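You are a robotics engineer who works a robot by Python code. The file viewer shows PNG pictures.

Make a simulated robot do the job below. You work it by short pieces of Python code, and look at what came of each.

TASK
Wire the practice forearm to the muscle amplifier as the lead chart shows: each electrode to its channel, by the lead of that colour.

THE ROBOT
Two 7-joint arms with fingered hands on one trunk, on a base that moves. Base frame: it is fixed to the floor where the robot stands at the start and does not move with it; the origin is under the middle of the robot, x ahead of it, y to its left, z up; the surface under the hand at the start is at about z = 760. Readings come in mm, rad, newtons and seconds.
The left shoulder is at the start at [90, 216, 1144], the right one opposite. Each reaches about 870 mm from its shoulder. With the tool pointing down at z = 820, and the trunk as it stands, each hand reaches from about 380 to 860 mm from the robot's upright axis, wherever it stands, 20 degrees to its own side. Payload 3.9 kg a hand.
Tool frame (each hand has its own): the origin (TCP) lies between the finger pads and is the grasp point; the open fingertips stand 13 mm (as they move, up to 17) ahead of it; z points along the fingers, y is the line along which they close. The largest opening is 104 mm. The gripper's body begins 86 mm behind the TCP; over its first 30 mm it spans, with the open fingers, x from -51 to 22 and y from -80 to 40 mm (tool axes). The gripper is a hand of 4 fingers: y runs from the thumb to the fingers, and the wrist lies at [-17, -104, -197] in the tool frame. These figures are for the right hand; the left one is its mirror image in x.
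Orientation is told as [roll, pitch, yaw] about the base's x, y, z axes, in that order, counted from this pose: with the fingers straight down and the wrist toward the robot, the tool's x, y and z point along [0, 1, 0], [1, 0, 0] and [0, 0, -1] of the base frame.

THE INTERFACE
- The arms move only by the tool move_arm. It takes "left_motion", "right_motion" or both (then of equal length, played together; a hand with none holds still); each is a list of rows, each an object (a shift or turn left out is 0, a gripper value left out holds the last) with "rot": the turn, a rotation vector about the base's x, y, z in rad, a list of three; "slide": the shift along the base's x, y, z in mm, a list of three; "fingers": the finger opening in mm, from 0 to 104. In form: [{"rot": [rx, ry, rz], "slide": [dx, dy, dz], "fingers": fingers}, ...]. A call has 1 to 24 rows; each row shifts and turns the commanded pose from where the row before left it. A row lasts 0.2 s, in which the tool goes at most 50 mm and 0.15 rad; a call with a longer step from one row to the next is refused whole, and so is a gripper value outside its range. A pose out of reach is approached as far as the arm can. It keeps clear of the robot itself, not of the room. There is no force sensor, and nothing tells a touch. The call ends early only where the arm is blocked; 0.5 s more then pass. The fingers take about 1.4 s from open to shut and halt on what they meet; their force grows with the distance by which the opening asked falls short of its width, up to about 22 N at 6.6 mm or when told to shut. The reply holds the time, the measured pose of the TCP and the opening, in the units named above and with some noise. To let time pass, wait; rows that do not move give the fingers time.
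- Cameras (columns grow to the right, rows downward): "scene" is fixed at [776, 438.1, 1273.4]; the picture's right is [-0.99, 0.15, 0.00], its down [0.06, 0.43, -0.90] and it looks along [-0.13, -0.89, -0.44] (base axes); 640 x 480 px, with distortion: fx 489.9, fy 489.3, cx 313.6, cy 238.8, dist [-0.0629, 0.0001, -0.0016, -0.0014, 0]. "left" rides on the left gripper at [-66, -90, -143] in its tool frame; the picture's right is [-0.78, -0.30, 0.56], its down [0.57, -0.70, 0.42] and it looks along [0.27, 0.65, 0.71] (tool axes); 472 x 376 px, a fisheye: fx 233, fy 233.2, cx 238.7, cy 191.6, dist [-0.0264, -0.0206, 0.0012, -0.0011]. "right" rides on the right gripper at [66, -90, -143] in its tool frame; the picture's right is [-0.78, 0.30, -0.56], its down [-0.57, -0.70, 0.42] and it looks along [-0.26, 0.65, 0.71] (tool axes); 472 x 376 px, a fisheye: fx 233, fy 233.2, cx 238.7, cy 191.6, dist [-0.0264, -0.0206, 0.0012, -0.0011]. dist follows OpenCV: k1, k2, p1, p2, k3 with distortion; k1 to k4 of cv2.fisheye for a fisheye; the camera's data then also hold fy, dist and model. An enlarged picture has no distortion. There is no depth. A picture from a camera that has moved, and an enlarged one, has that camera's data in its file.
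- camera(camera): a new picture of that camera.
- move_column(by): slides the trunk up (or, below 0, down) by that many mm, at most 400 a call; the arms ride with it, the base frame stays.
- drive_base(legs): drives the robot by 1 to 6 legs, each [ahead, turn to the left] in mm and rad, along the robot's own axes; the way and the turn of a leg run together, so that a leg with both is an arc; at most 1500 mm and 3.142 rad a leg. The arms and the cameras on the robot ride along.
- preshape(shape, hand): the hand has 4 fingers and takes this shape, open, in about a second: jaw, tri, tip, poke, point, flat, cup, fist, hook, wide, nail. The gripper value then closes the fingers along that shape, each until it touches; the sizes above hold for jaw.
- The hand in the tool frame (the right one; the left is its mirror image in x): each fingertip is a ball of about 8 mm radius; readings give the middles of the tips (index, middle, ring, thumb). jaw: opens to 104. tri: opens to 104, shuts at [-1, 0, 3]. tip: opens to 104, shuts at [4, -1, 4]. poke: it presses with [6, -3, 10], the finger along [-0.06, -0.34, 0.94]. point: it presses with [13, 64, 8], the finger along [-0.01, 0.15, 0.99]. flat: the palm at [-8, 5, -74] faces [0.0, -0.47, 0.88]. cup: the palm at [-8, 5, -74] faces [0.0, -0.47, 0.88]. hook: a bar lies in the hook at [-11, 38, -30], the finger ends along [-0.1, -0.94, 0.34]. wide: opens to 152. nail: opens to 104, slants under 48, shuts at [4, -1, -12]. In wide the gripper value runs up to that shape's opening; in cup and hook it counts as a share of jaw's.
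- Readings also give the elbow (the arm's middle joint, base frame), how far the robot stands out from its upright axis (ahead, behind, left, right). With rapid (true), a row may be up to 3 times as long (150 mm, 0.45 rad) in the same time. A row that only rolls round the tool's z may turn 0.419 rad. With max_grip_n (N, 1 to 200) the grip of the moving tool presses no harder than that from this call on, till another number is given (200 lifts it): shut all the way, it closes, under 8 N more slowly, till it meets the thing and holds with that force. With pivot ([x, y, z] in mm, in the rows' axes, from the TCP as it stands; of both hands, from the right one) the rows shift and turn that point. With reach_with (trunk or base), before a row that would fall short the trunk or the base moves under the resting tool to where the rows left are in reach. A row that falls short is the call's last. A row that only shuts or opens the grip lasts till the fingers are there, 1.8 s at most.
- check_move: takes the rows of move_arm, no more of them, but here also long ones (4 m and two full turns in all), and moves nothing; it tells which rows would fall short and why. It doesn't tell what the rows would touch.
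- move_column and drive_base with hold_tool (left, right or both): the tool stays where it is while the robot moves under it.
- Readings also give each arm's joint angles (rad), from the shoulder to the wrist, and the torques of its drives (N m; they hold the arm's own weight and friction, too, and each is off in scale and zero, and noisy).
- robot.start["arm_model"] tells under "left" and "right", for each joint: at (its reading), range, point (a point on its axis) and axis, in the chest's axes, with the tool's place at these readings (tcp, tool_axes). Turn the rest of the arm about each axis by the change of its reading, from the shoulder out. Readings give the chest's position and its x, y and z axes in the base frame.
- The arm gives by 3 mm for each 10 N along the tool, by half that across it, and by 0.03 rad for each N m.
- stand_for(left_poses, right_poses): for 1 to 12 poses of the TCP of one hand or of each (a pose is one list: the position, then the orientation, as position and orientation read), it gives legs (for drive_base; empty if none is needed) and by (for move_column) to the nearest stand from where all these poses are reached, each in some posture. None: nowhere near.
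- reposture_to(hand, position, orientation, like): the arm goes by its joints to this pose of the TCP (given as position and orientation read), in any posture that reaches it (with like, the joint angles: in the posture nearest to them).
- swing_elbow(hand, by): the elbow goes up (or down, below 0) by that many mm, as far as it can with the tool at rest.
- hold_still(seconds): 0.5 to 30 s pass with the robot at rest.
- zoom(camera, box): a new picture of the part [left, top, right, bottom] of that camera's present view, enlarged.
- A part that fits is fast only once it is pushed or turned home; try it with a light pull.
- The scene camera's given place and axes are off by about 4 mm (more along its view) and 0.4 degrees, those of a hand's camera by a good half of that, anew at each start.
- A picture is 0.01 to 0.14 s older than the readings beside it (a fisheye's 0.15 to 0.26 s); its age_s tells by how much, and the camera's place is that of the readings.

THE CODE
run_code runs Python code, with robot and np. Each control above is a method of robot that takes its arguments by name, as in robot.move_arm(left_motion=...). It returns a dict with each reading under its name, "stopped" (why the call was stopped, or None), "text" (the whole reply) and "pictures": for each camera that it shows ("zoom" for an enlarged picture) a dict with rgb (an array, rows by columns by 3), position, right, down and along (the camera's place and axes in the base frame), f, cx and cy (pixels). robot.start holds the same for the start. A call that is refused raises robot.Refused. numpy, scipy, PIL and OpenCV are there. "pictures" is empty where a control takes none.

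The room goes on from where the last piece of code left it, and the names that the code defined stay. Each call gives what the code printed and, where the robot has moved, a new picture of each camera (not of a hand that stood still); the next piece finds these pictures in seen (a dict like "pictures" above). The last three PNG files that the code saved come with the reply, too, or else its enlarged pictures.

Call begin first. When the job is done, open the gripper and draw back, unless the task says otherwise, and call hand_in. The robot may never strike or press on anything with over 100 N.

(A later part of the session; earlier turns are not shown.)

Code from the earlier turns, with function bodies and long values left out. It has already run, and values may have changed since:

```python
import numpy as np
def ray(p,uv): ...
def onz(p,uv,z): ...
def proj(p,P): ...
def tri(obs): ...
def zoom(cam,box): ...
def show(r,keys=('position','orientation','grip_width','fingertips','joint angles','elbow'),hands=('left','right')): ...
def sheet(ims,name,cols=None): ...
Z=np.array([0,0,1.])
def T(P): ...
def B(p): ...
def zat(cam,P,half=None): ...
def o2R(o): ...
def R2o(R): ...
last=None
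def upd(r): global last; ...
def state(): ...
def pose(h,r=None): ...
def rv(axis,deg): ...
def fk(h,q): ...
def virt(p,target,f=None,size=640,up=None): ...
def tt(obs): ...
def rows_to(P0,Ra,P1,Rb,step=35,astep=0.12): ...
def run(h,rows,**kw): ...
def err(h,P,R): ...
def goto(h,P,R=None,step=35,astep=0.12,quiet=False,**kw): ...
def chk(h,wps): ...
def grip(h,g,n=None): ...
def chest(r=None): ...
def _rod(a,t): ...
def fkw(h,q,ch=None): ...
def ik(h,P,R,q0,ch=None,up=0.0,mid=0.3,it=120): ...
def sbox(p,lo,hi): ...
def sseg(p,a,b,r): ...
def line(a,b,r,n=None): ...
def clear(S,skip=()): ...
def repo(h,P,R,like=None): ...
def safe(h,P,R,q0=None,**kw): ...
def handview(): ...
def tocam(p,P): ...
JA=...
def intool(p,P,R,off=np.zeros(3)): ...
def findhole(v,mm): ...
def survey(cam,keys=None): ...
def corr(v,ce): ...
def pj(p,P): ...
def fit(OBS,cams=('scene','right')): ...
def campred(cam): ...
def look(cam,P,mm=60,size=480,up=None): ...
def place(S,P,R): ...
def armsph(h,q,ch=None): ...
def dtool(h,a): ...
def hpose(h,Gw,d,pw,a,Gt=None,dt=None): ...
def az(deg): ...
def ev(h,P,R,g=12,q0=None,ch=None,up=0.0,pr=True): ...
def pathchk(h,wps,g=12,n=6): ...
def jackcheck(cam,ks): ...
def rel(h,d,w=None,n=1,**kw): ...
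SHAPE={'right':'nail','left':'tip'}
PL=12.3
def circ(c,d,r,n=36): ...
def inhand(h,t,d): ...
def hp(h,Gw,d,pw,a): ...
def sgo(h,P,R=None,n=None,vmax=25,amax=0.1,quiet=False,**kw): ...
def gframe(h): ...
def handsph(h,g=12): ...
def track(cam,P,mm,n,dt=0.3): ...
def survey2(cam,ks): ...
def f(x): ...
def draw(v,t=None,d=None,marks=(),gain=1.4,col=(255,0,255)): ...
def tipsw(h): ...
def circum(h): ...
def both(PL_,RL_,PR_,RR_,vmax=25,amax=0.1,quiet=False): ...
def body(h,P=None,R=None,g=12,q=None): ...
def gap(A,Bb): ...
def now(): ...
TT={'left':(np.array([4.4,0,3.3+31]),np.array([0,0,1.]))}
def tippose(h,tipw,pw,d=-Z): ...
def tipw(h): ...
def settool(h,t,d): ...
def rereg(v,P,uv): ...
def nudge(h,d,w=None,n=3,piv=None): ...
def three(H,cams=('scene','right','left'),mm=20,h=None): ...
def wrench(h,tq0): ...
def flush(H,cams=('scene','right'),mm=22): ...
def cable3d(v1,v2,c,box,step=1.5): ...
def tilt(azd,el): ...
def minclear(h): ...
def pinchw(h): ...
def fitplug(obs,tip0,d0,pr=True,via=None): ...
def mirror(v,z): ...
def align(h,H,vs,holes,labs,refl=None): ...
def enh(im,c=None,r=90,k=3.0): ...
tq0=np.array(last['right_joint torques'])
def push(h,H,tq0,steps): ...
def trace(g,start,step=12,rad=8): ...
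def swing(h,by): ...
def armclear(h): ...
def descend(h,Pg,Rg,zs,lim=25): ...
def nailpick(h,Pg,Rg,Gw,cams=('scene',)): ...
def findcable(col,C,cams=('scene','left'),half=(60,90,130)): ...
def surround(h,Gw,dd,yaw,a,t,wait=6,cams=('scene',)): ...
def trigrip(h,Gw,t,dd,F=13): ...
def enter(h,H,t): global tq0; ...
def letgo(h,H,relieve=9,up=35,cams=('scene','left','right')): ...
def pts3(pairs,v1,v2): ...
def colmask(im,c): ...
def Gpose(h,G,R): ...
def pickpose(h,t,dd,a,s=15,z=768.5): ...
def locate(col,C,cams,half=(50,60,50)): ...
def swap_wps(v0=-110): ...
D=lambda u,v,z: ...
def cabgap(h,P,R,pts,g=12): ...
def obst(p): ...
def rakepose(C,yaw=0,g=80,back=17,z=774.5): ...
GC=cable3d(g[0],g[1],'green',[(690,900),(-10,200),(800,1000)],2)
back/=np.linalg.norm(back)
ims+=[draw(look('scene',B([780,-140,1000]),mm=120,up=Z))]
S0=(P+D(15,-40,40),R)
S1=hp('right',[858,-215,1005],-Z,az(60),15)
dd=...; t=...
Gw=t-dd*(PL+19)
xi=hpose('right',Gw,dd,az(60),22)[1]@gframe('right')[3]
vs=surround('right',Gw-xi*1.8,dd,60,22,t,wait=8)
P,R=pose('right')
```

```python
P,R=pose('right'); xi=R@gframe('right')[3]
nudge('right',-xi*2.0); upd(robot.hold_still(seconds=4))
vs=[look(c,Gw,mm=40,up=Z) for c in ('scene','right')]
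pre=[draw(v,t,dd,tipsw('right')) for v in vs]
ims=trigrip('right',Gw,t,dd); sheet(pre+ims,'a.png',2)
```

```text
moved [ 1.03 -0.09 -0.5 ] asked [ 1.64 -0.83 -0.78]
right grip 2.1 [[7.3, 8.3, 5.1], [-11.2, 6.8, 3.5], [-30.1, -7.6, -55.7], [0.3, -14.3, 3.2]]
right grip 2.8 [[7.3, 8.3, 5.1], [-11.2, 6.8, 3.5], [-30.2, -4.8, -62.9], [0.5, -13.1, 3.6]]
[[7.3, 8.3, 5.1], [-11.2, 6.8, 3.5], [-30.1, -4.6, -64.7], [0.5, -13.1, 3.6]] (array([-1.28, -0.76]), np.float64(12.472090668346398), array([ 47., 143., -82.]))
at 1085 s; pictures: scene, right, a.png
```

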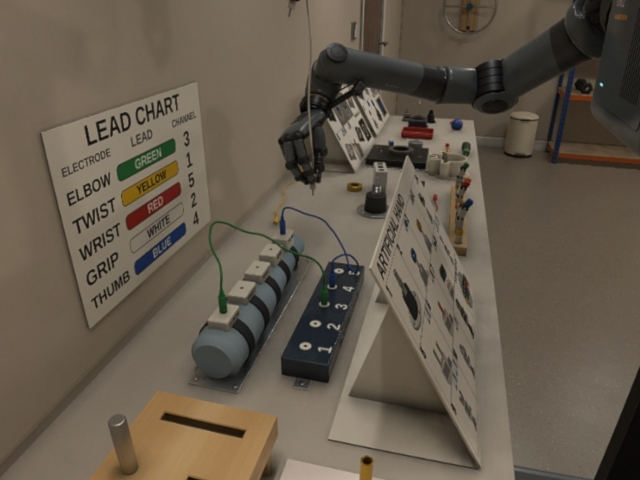

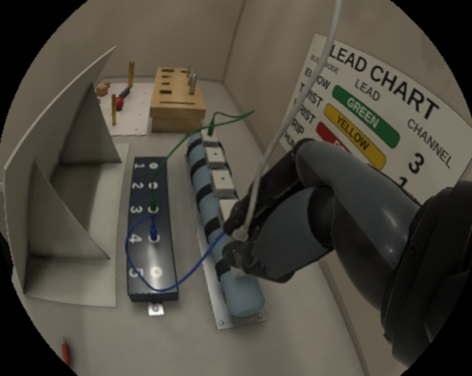

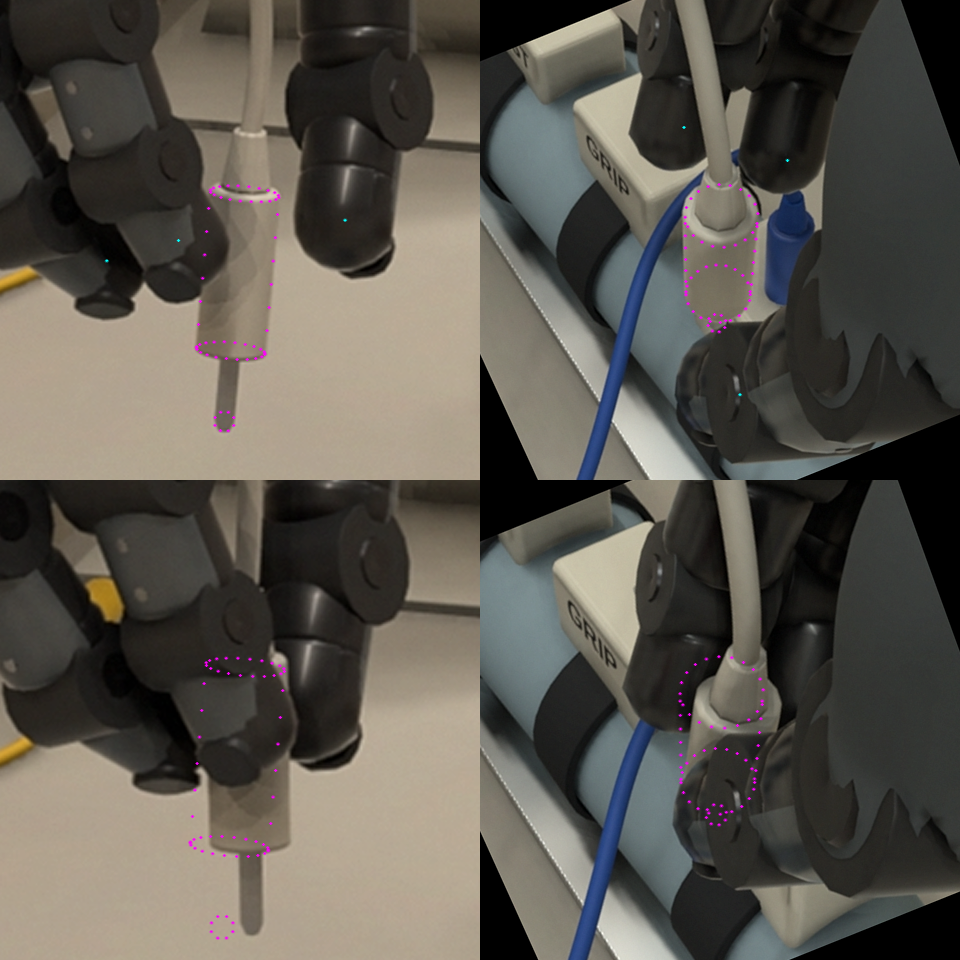

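```python
H2=B(JA[2])
TT['left']=(np.array([6,-2.5,36.]),np.array([0.22,-0.13,0.967])); TT['right']=(np.array([-4.,-1,35.]),np.array([-0.15,-0.05,0.987]))
La=hp('left',[770,0,1170],-Z,az(-62),5); Lb=tippose('left',H2+D(12,8,170),az(-78))
Ra_=hp('right',[760,-160,1000],-Z,az(70),10); Rb=hp('right',[735,-135,1000],-Z,az(80),5)
pathchk('left',[La,Lb]); pathchk('right',[Ra_,Rb])
print([(round(gap(body('left',*a),body('right',*b))),round(np.linalg.norm(a[0]-b[0]))) for a,b in ((La,Ra_),(Lb,Rb))])
both(*La,*Ra_,vmax=15); both(*Lb,*Rb,vmax=12); upd(robot.hold_still(seconds=1)); now()
t,dd=tipw('left'); vs=[look(c,t+Z*12,mm=28,up=Z) for c in ('scene','right','left')]
sheet([draw(v,t,dd) for v in vs],'a.png'); print(last['left_fingertips'],circum('left'))
```

```text
path: hand (108.3, 'poster') arm (174.5, 'poster') ik 0.0 q [ 1.25  1.16 -1.36  1.77  2.27 -0.84 -0.79]
path: hand (103.4, 'elec') arm (170.9, 'poster') ik 0.0 q [ 0.65  0.93 -0.57  1.85  1.59 -1.31 -0.6 ]
[(124, 235), (151, 231)]
left at [ 767.25    0.83 1173.6 ] err [1.28 0.09 0.29] 0.23 elbow [ 499.06  340.33 1457.9 ] q [2.072, 1.0, -1.845, 1.785, 2.297, -0.66, -0.159]
right at [ 760.59 -161.42 1003.5 ] err [-1.59  0.19  0.45] 0.19 elbow [ 449.67 -409.16 1138.2 ] q [0.616, 0.834, -0.443, 1.717, 1.524, -1.401, -0.511]
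left at [ 722.56   95.11 1000.7 ] err [ 0.14 -0.23  1.7 ] 0.24 elbow [ 497.44  419.17 1326.7 ] q [1.433, 1.148, -1.587, 1.738, 2.459, -0.77, -0.915]
right at [ 733.08 -134.2  1003.5 ] err [ 0.81 -2.13  0.39] 0.13 elbow [ 446.12 -410.29 1133.2 ] q [0.588, 0.834, -0.476, 1.84, 1.504, -1.403, -0.599]
left hand [(108.6, 'poster'), (148.6, 'elec')] arm [(185.5, 'poster'), (247.5, 'wall')]
right hand [(118.1, 'poster'), (146.3, 'elec')] arm [(162.0, 'poster'), (222.9, 'rack')]
between 150
[[-7.6, 12.5, 3.2], [12.1, -0.7, 1.2], [30.5, -3.8, -65.0], [0.5, -8.5, 2.6]] (array([0.75, 3.66]), np.float64(12.160116808080014), array([133., -21., -91.]))
at 1095 s; pictures: scene, right, left, a.png
```

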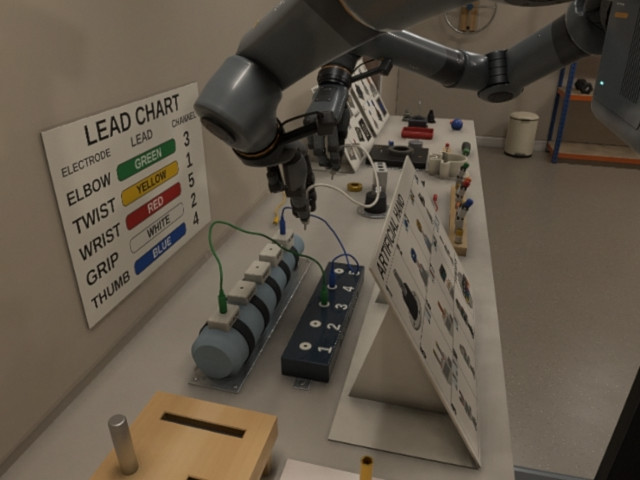

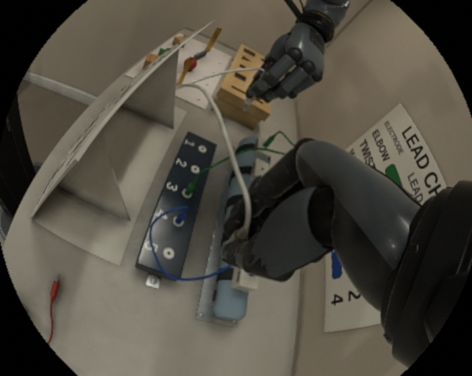

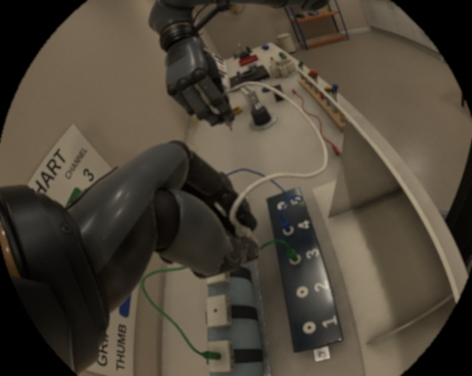

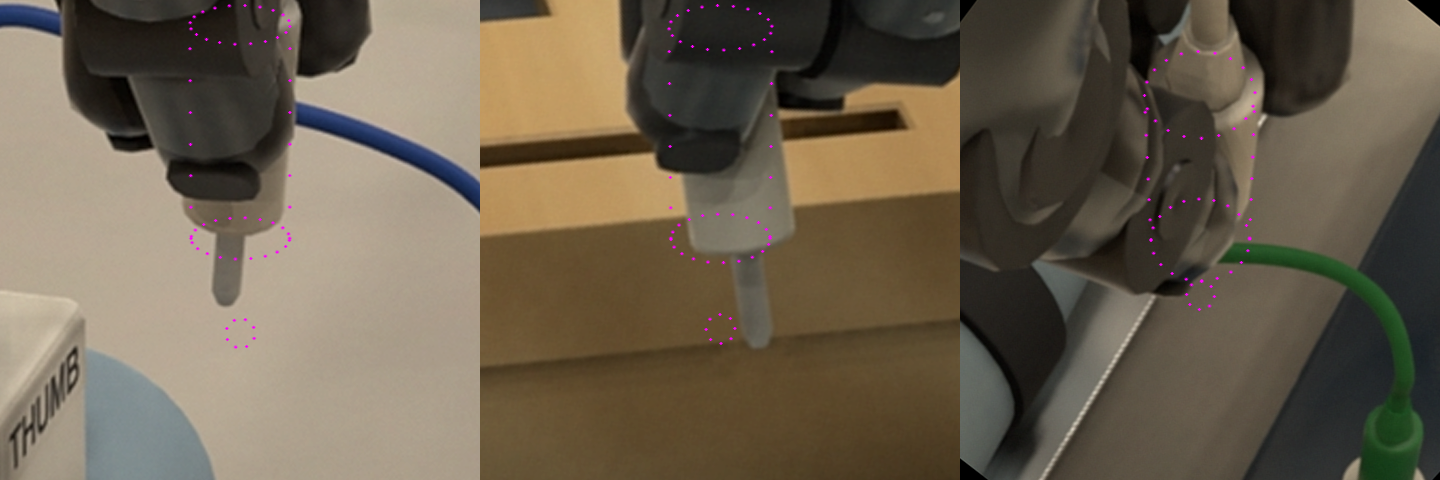

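```python
t,dd=fitplug([(vs[0],{'tip':(227,292),'face':(233,205),'axis':[(250,20)]}),(vs[1],{'tip':(278,334),'face':(263,241),'axis':[(246,120)]}),(vs[2],{'rear':(247,85),'relief':(251,30)})],t,dd,via=pinchw('left'))
settool('left',t,dd)
for yaw in (-55,-65,-75,-85):
    Pq,Rq=tippose('left',H2-Z*12,az(yaw)); print(yaw,cabgap('left',Pq,Rq,GC)); ev('left',Pq,Rq,up=0.1)
```

```text
fit res [ 0.   0.   0.   0.1  0.3 -0.1  0.1  0.1 -0.2 -0.2  0.1 -0.2  0.1  0.2  0.7 -0.2] tip [724.42  86.63 966.68] dir [ 0.1  -0.14 -0.99] pinch from face 20.2
in hand: tip [ 7.71  4.11 34.22] dir [0.29 0.02 0.96]
-55 (np.float64(4.0), array([746.,  56., 904.]))
q [ 1.34  0.86 -1.92  1.6   2.34 -0.27 -0.57] e 0.0 hand [(12.0, 'amp'), (13.3, 'arm'), (22.5, 'elec')] arm [(39.2, 'poster'), (134.9, 'gusset')]
-65 (np.float64(2.4), array([744.,  54., 904.]))
q [ 1.31  0.82 -1.85  1.48  2.46 -0.47 -0.84] e 0.0 hand [(11.8, 'amp'), (13.0, 'arm'), (21.2, 'elec')] arm [(61.4, 'poster'), (150.2, 'elec')]
-75 (np.float64(-13.4), array([778., 154., 986.]))
q [ 1.3   0.76 -1.82  1.36  2.52 -0.64 -1.03] e 0.0 hand [(11.8, 'amp'), (14.1, 'arm'), (21.7, 'elec')] arm [(76.1, 'poster'), (142.6, 'elec')]
-85 (np.float64(-29.5), array([778., 154., 986.]))
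q [ 1.3   0.69 -1.8   1.24  2.54 -0.8  -1.18] e 0.0 hand [(11.8, 'amp'), (16.7, 'arm'), (24.0, 'elec')] arm [(86.1, 'poster'), (137.4, 'elec')]
at 1095 s; pictures: none, as the robot has not moved
```

```python
GC=GC[~((GC[:,1]>140)&(GC[:,2]>960))]; GC=GC[~((GC[:,0]>860)&(GC[:,2]<850))]
YAW=-66; ims=[]
for dz,dv in ((110,10),(60,10),(30,5)):
    Pq,Rq=tippose('left',H2+D(0,dv,dz),az(YAW)); w,e=pathchk('left',[(Pq,Rq)])
    if w[1][0]<35: swing('left',40); w,e=pathchk('left',[(Pq,Rq)])
    if min(w)[0]<15: print('halt'); break
    sgo('left',Pq,Rq,vmax=10); print(minclear('left'),armclear('left'),cabgap('left',Pq,Rq,GC),np.linalg.norm(pose('left')[0]-pose('right')[0]))
ims=[draw(look(c,H2+D(0,-30,80),mm=140,up=Z)) for c in ('scene','right','left')]
sheet(ims,'a.png')
```

```text
path: hand (80.6, 'poster') arm (122.9, 'poster') ik 0.0 q [ 1.32  1.11 -1.6   1.79  2.13 -0.66 -0.48]
left at [710.32  99.34 942.4 ] err [-0.11 -0.99 -1.4 ] 0.23 elbow [ 506.42  397.55 1329.2 ] q [1.513, 1.082, -1.81, 1.775, 2.351, -0.579, -0.609]
(81.7, 'poster') (131.4, 'poster') (np.float64(29.5), array([764.,  70., 924.])) 242.48294785407077
path: hand (41.5, 'poster') arm (88.1, 'poster') ik 0.0 q [ 1.26  1.03 -1.62  1.71  2.13 -0.6  -0.55]
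left at [709.12  97.83 892.7 ] err [ 1.08  0.52 -1.7 ] 0.12 elbow [ 518.47  391.27 1292.5 ] q [1.393, 1.002, -1.785, 1.688, 2.314, -0.541, -0.656]
(41.8, 'poster') (96.3, 'poster') (np.float64(5.5), array([752.,  62., 914.])) 258.48415812192434
path: hand (28.2, 'poster') arm (68.1, 'poster') ik 0.0 q [ 1.19  0.97 -1.61  1.65  2.1  -0.59 -0.57]
left at [711.38  92.7  859.9 ] err [-1.17  0.65  1.1 ] 0.12 elbow [ 526.72  379.5  1272.3 ] q [1.33, 0.932, -1.782, 1.604, 2.321, -0.52, -0.707]
(29.2, 'poster') (78.2, 'poster') (np.float64(1.6), array([764.,  70., 924.])) 269.56114334228516
at 1101 s; pictures: scene, left, a.png
```

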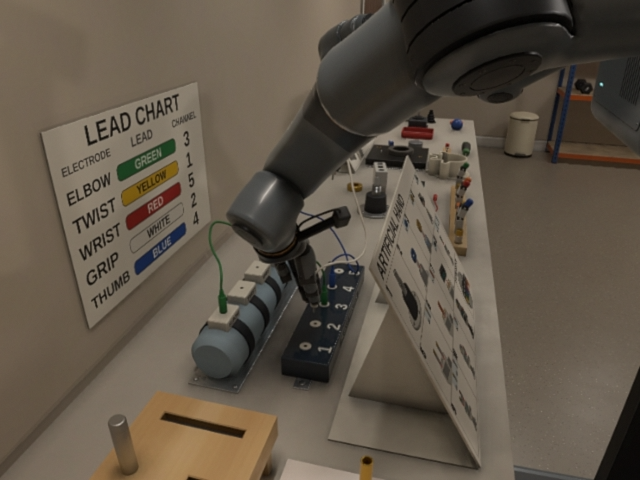

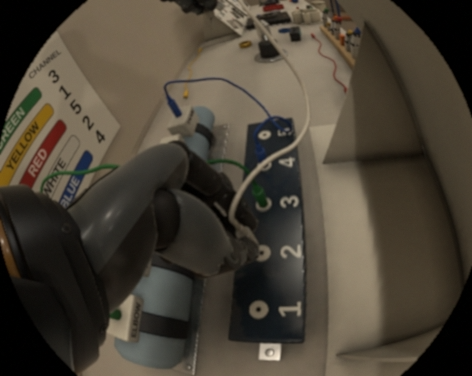

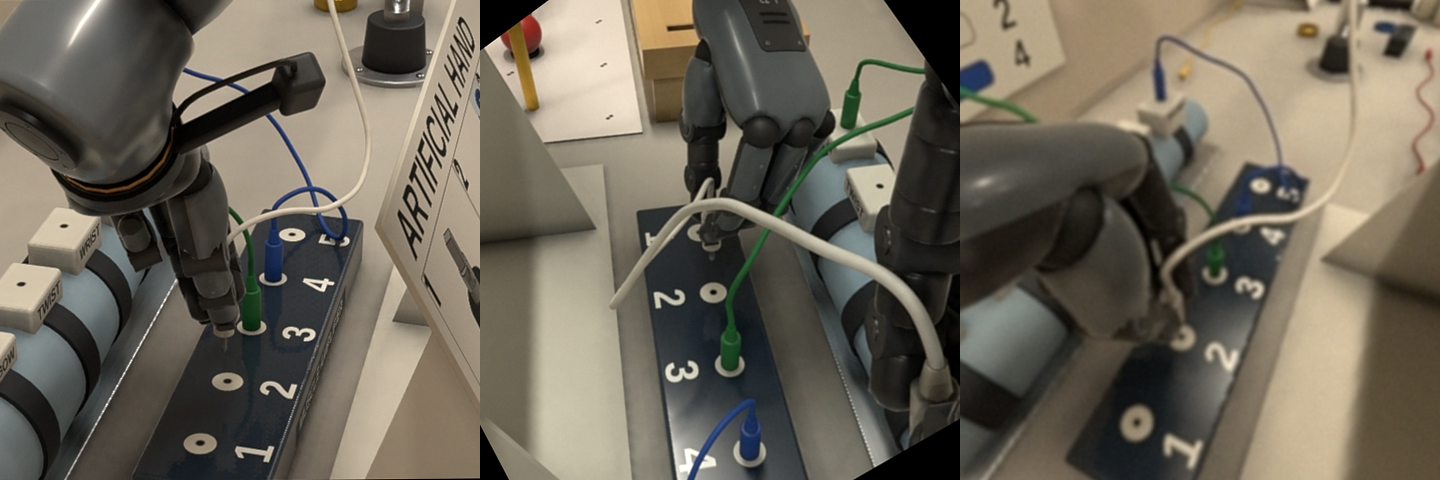

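```python
P,R=pose('right'); sgo('right',P+D(0,30,-15),vmax=10)
sgo('left',*tippose('left',H2+Z*14,az(YAW)),vmax=6); upd(robot.hold_still(seconds=1)); now()
vs=three(H2,('scene','right','left'),mm=24,h='left')
```

```text
right at [ 733.45 -105.52  989.  ] err [-0.11  1.22 -0.4 ] 0.31 elbow [ 449.24 -396.02 1125.7 ] q [0.606, 0.78, -0.534, 1.836, 1.442, -1.365, -0.565]
left at [708.71  88.36 846.  ] err [ 1.5  -0.01 -1.  ] 0.43 elbow [ 527.78  373.85 1260.5 ] q [1.297, 0.901, -1.773, 1.573, 2.309, -0.515, -0.719]
left hand [(27.0, 'poster'), (29.9, 'arm')] arm [(69.0, 'poster'), (168.8, 'gusset')]
right hand [(113.9, 'poster'), (132.5, 'elec')] arm [(137.5, 'poster'), (212.9, 'rack')]
between 140
at 1105 s; pictures: scene, right, left, a.png
```

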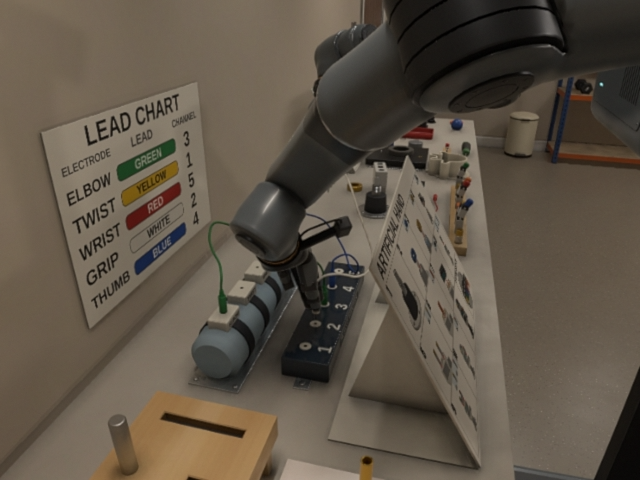

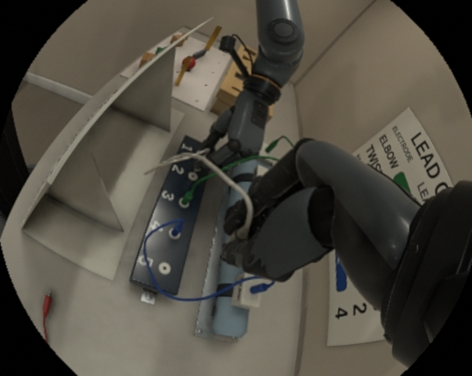

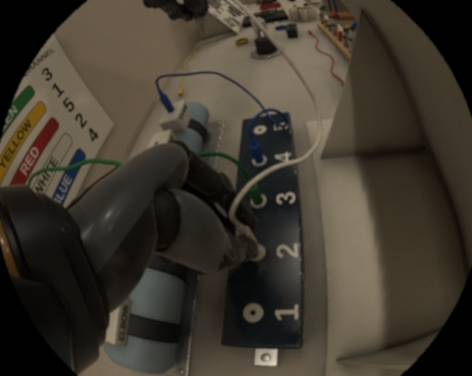

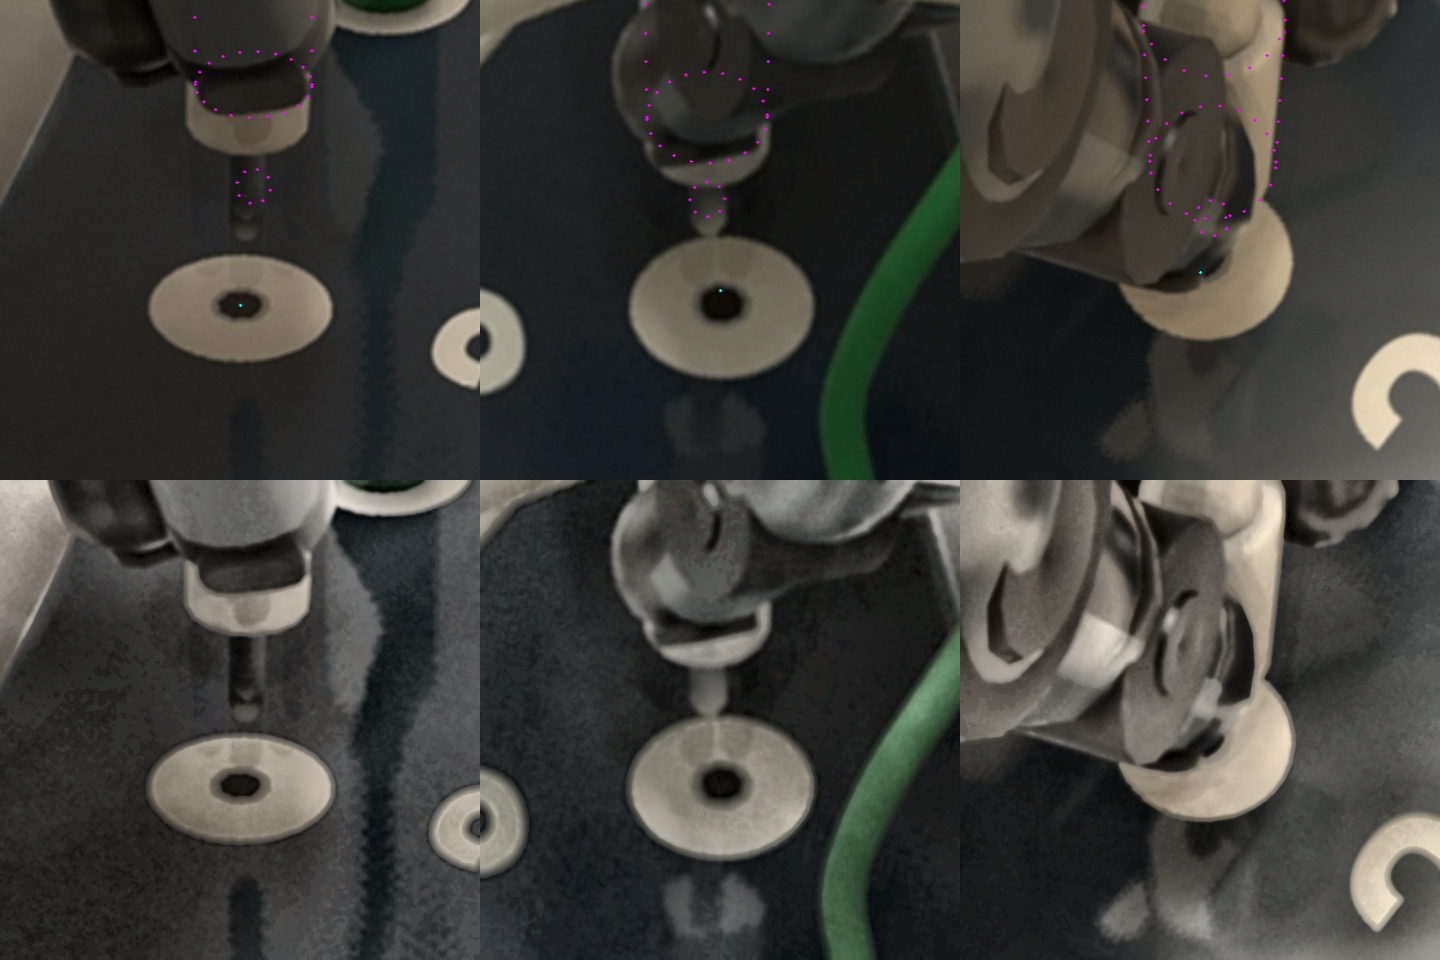

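```python
t,dd=align('left',H2,vs,[(240,305),(241,304),None],[{'tip':(246,224),'face':(248,121)},{'tip':(229,218),'face':(228,140)},None],refl=[{'tip':(246,412)},None,None])
nudge('left',H2+Z*5-t,n=4); upd(robot.hold_still(seconds=1))
vs=three(H2,('scene','right','left'),mm=20,h='left')
```

```text
fit res [-0.   0.  -0.2 -0.2 -0.  -0.2 -0.3 -0.1  0.1  0.   0.3  0. ] tip [707.95  86.21 807.53] dir [-0.02  0.05 -1.  ] pinch from face 22.9
tip-hole [-1.13  1.98 11.58] tilt [-1.18  3.05]
in hand: tip [ 9.66  2.34 37.03] dir [ 0.3  -0.03  0.95]
moved [ 2.17 -1.45 -6.4 ] asked [ 1.13 -1.98 -6.58]
at 1108 s; pictures: scene, left, a.png
```

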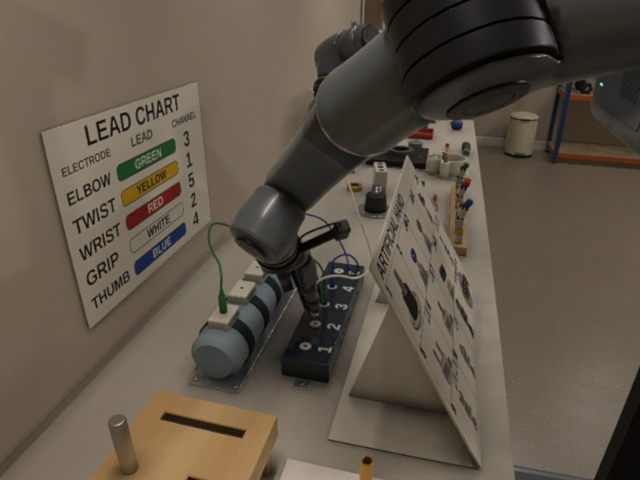

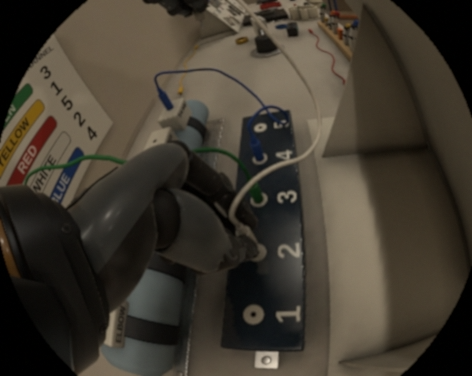

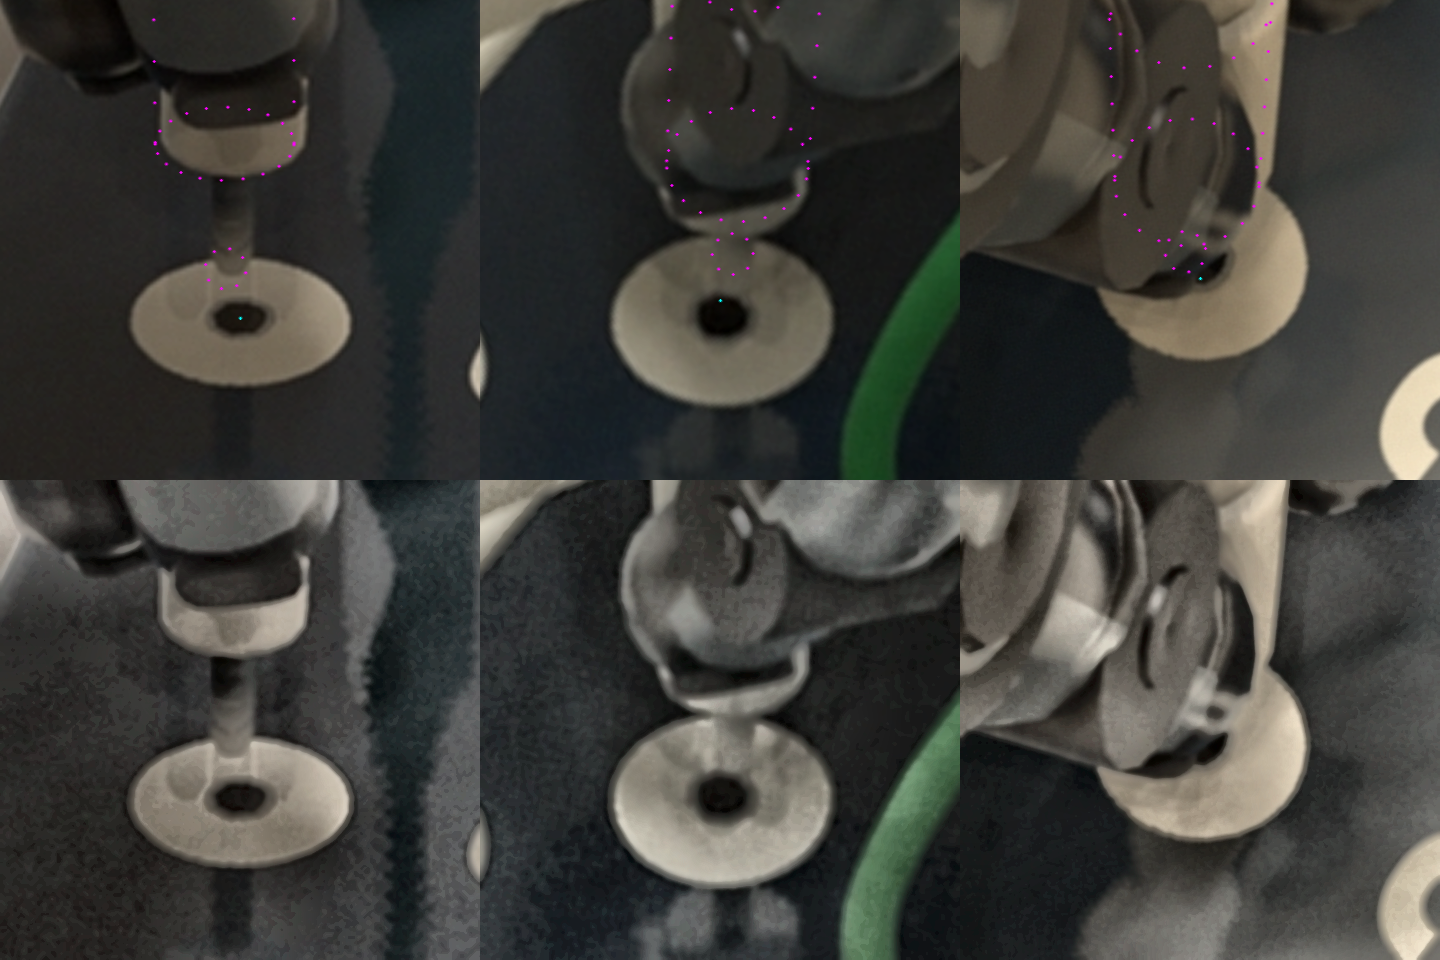

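```python
t,dd=align('left',H2,vs,[(240,318),(242,316),None],[{'tip':(231,262),'face':(233,136)},{'tip':(254,272),'face':(254,180)},None])
print(enter('left',H2,t))
sheet(flush(H2,('scene','right','left')),'a.png')
```

```text
fit res [-0.  -0.1 -0.2  0.  -0.2 -0.   0.2  0.1  0.4 -0. ] tip [709.88  84.22 801.65] dir [-0.02  0.05 -1.  ] pinch from face 22.4
tip-hole [ 0.8  -0.01  5.7 ] tilt [-1.43  2.59]
in hand: tip [ 9.03  2.74 36.78] dir [ 0.29 -0.03  0.96]
moved [-0.48 -1.63 -0.1 ] asked [-0.8   0.01  0.  ]
asked 9.201753467598337 tip [-0.39 -0.53 -3.2 ] F [ 1.54 -1.48  0.17] [[-8.0, 12.9, 4.8], [10.9, -0.6, 2.1], [0.7, -6.7, 3.0]]
(np.float64(-3.1982465324016403), np.float64(0.17277009201813184))
at 1112 s; pictures: scene, left, a.png
```

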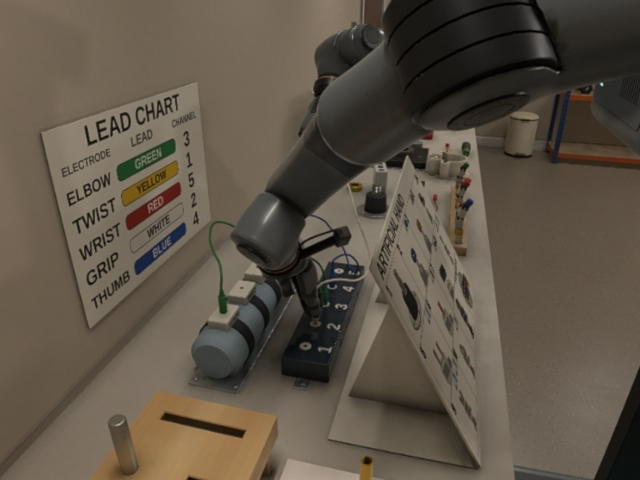

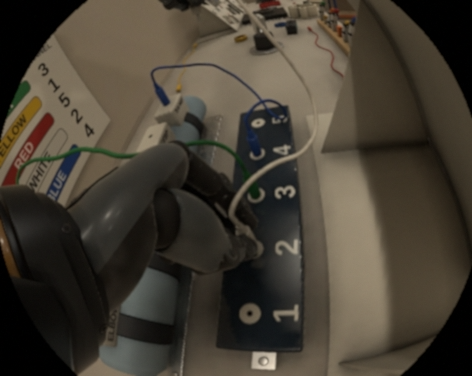

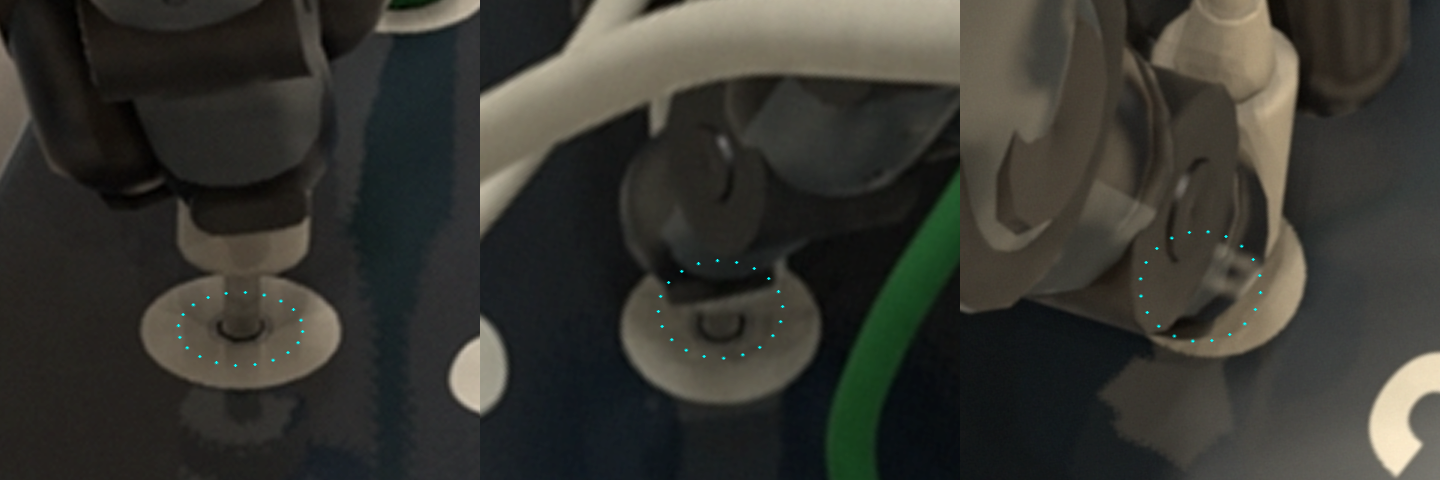

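```python
push('left',H2,tq0,[4,4,3,3,3]); print(minclear('left'))
sheet(flush(H2,('scene','right','left')),'a.png')
```

```text
asked 4 tip [ 0.   -0.63 -6.3 ] F [ 1.58 -0.26  1.84] [[-8.0, 12.9, 4.8], [10.9, -0.6, 2.1], [0.7, -6.7, 3.0]]
asked 4 tip [-0.73 -0.66 -9.1 ] F [ 1.09 -0.55  5.95] [[-8.0, 12.9, 4.8], [10.9, -0.6, 2.1], [0.7, -6.7, 3.0]]
asked 3 tip [  0.01   0.35 -11.31] F [-0.47  0.29  7.79] [[-8.0, 12.9, 4.8], [10.9, -0.6, 2.1], [0.7, -6.7, 3.0]]
asked 3 tip [  1.41  -0.82 -14.42] F [ 0.25 -0.    7.91] [[-8.0, 12.9, 4.8], [10.9, -0.6, 2.1], [0.7, -6.7, 3.0]]
asked 3 tip [  0.23   0.69 -13.91] F [ 1.11 -0.27 10.62] [[-8.0, 12.9, 4.8], [10.9, -0.6, 2.1], [0.7, -6.7, 3.0]]
(12.7, 'amp')
at 1119 s; pictures: scene, left, a.png
```

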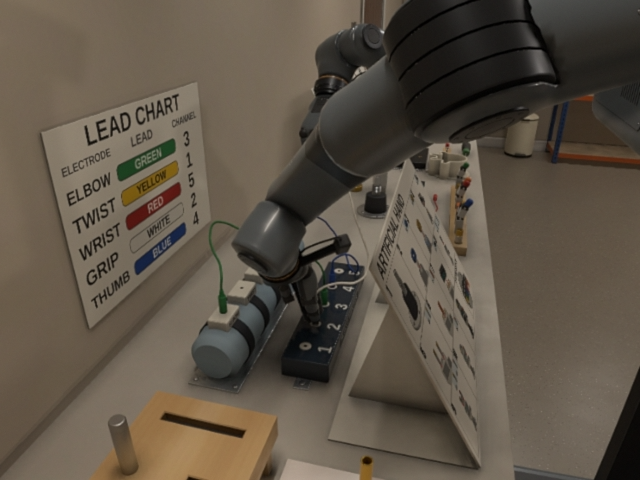

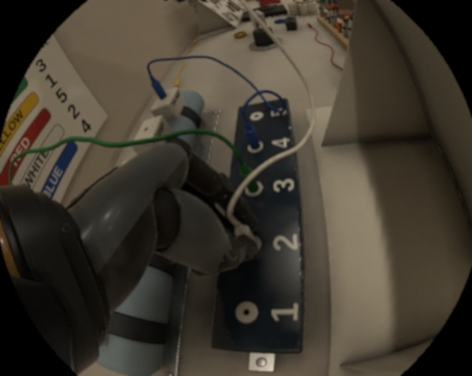

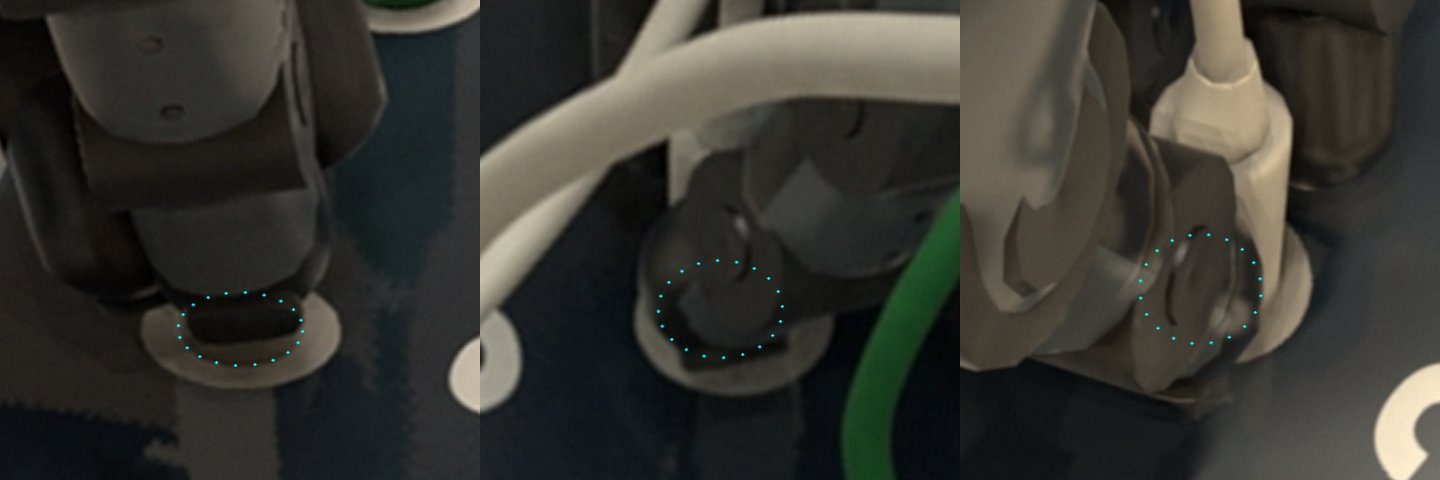

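```python
push('left',H2,tq0,[2.5]); push('left',H2,tq0,[-8]); grip('left',28,200)
P,R=pose('left'); sgo('left',P+D(2,3,18),vmax=6); sgo('left',P+D(4,9,38),vmax=6); print(minclear('left'))
sheet([draw(look(c,H2+D(10,-20,70),mm=110,up=Z)) for c in ('scene','left','right')],'a.png')
```

```text
asked 2.5 tip [  0.83  -0.61 -17.61] F [ 1.1  -0.   11.33] [[-8.1, 12.1, 5.2], [10.9, -0.6, 2.1], [1.1, -8.0, 2.9]]
asked -8 tip [ -0.03  -0.31 -17.12] F [ 0.01 -0.59 -1.68] [[-8.2, 12.9, 4.6], [10.9, -0.6, 2.1], [1.1, -8.0, 2.9]]
left grip 27.0 [[-8.9, 21.5, 4.1], [10.4, 21.4, 3.2], [30.4, -6.7, -53.4], [-0.3, -22.1, 3.6]]
left at [711.73  90.67 835.9 ] err [-0.61 -0.99  0.  ] 0.0 elbow [ 527.68  372.6  1254.6 ] q [1.276, 0.88, -1.763, 1.539, 2.299, -0.52, -0.726]
left at [712.56  94.75 856.5 ] err [ 0.56  0.93 -0.6 ] 0.0 elbow [ 526.96  379.94 1266.2 ] q [1.309, 0.925, -1.761, 1.588, 2.293, -0.538, -0.702]
(30.2, 'elec')
at 1127 s; pictures: scene, left, a.png
```

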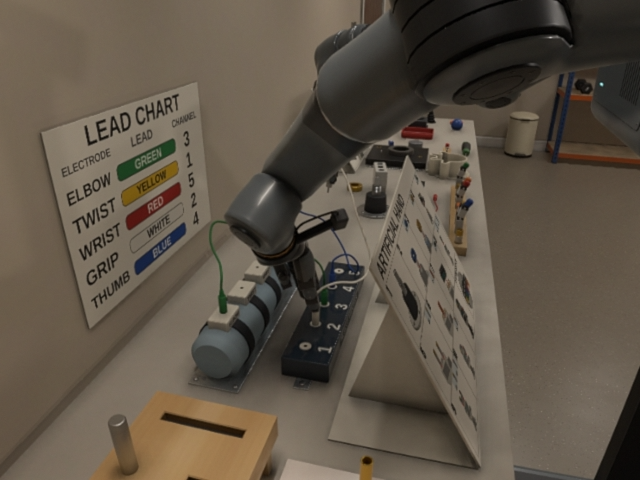

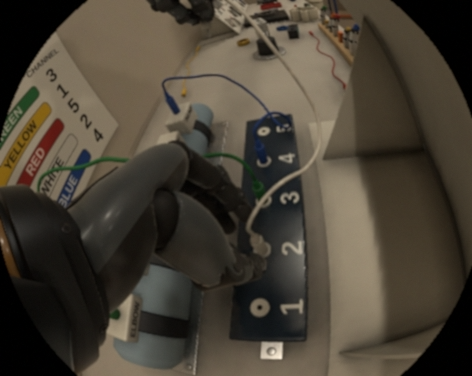

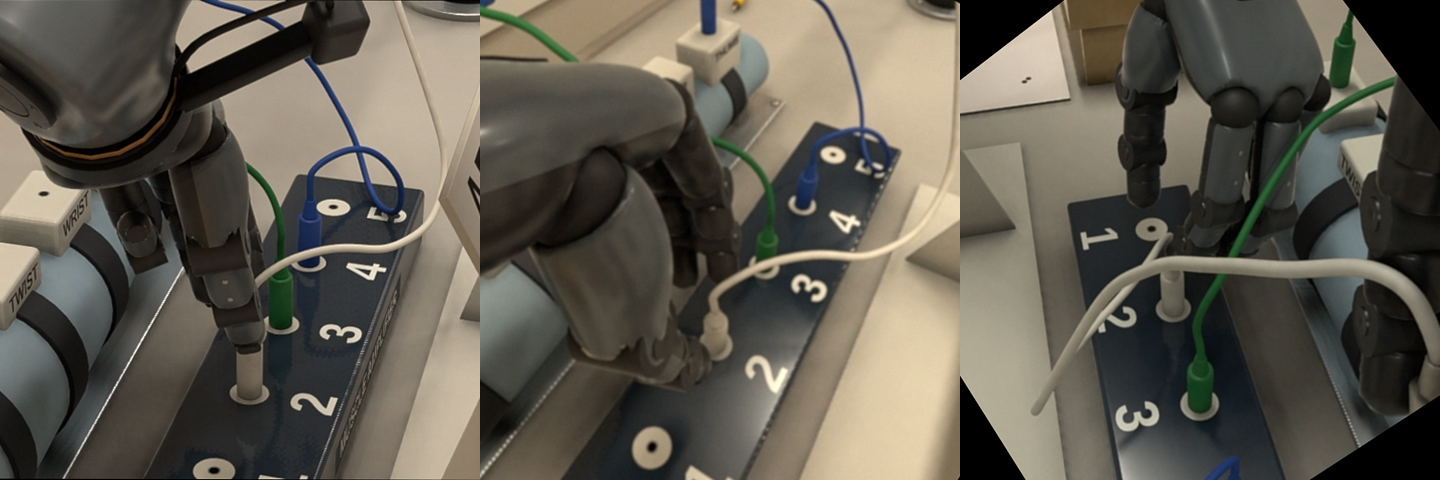

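```python
P,R=pose('left'); sgo('left',P+D(4,10,40),vmax=10)
ims=[draw(look(c,H2+D(10,-20,70),mm=110,up=Z)) for c in ('scene','right')]
sgo('left',P+D(10,25,130),vmax=15); print(minclear('left'))
HG=B(JA['GRIP'])
Lv=hp('left',[790,185,1060],-Z,az(-60),5); pathchk('left',[Lv],28); sgo('left',*Lv)
t,dd=tipw('right'); vs=[look(c,t+Z*12,mm=28,up=Z) for c in ('scene','left','right')]
sheet([draw(v,t,dd) for v in vs]+ims+flush(H2,('scene',)),'a.png',3); print(last['right_fingertips'],circum('right'))
```

```text
left at [716.18 103.89 896.3 ] err [0.38 0.86 0.2 ] 0.0 elbow [ 517.97  391.16 1292.8 ] q [1.395, 1.011, -1.77, 1.665, 2.325, -0.581, -0.677]
left at [724.94 120.97 988.4 ] err [-2.38 -1.22 -1.9 ] 0.11 elbow [ 497.3   415.28 1343.  ] q [1.52, 1.154, -1.73, 1.761, 2.353, -0.709, -0.611]
(107.9, 'poster')
path: hand (114.3, 'poster') arm (188.4, 'poster') ik 0.0 q [ 1.49  1.32 -1.54  1.77  2.13 -0.77 -0.5 ]
left at [ 786.34  185.49 1062.1 ] err [2.16 0.38 1.79] 0.25 elbow [ 462.8   431.33 1373.7 ] q [1.672, 1.307, -1.754, 1.759, 2.269, -0.716, -0.578]
[[6.8, 7.7, 4.9], [-10.9, 7.1, 4.5], [-29.8, -4.6, -64.6], [-0.5, -11.4, 2.8]] (array([-1.8 ,  0.04]), np.float64(11.515785164155318), array([ 42., 142., -84.]))
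at 1133 s; pictures: scene, left, a.png
```

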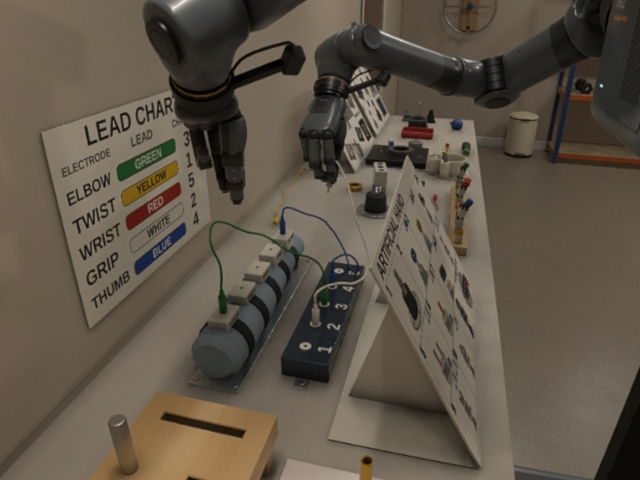

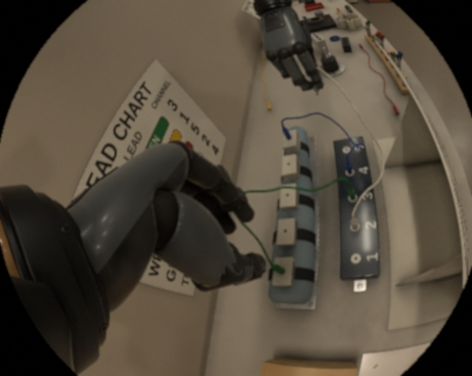

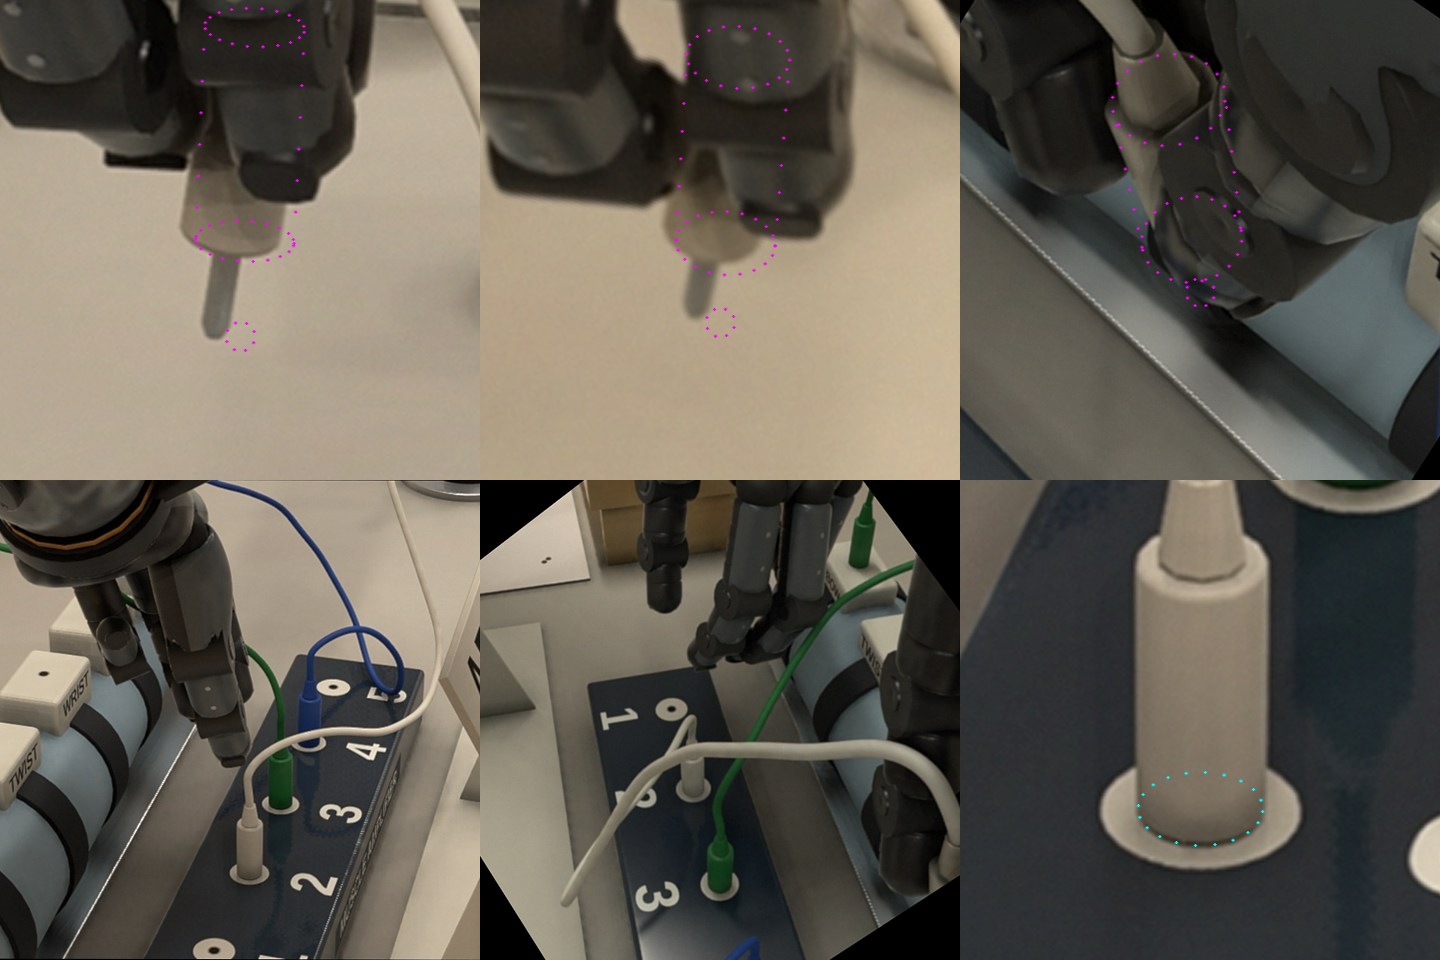

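```python
t,dd=fitplug([(vs[0],{'tip':(214,326),'face':(231,232)}),(vs[1],{'tip':(216,304),'face':(236,225)}),(vs[2],{'rear':(200,103),'relief':(175,45)})],t,dd,via=pinchw('right'))
settool('right',t,dd); YAW=72
A1=tippose('right',HG+D(-15,0,95),az(YAW)); A2=tippose('right',HG+Z*50,az(YAW)); A3=tippose('right',HG+Z*15,az(YAW))
pathchk('right',[A1,A2,A3]); print(cabgap('right',*A3,GC),gap(body('left'),body('right',*A3)),np.linalg.norm(A1[0]-H2-Z*30))
sgo('right',*A1,vmax=12); ims=[draw(look(c,HG+D(-60,30,30),mm=140,up=Z)) for c in ('scene','left')]
sgo('right',*A2,vmax=10); sgo('right',*A3,vmax=8); upd(robot.hold_still(seconds=1)); now()
ims+=[draw(look(c,HG+D(-60,30,30),mm=140,up=Z)) for c in ('scene','left')]; sheet(ims,'b.png',4)
vs=three(HG,('scene','right','left'),mm=24,h='right')
```

```text
fit res [ 0.4 -0.4  0.  -0.  -0.2  0.1 -0.5  0.5 -0.   0.   0.1  0.1  0.6  0. ] tip [ 737.58 -108.33  953.81] dir [ 0.17 -0.12 -0.98] pinch from face 18.3
in hand: tip [-7.55 -2.62 34.07] dir [-0.27 -0.09  0.96]
path: hand (42.8, 'elec') arm (92.2, 'poster') ik 0.0 q [ 0.92  0.43 -0.71  1.02  1.59 -1.21 -0.78]
(np.float64(67.7), array([820.,  68., 940.])) 180.7593047706433 227.3540335571692
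right at [813.7  -35.64 988.9 ] err [ 0.4   0.15 -0.69] 0.33 elbow [ 520.21 -311.55 1137.8 ] q [0.869, 0.511, -0.576, 1.319, 1.504, -1.342, -0.562]
right at [830.79 -35.76 942.7 ] err [-1.7   0.27  0.51] 0.33 elbow [ 525.52 -289.87 1135.6 ] q [0.89, 0.436, -0.599, 1.126, 1.494, -1.293, -0.689]
right at [826.81 -34.9  908.5 ] err [ 2.29 -0.6  -0.29] 0.48 elbow [ 522.93 -278.77 1129.3 ] q [0.878, 0.393, -0.607, 1.033, 1.492, -1.265, -0.77]
left hand [(172.1, 'poster'), (176.4, 'wall')] arm [(243.8, 'poster'), (245.1, 'wall')]
right hand [(42.6, 'elec'), (55.9, 'arm')] arm [(81.6, 'poster'), (147.9, 'wall')]
between 180
at 1141 s; pictures: scene, right, b.png, a.png
```

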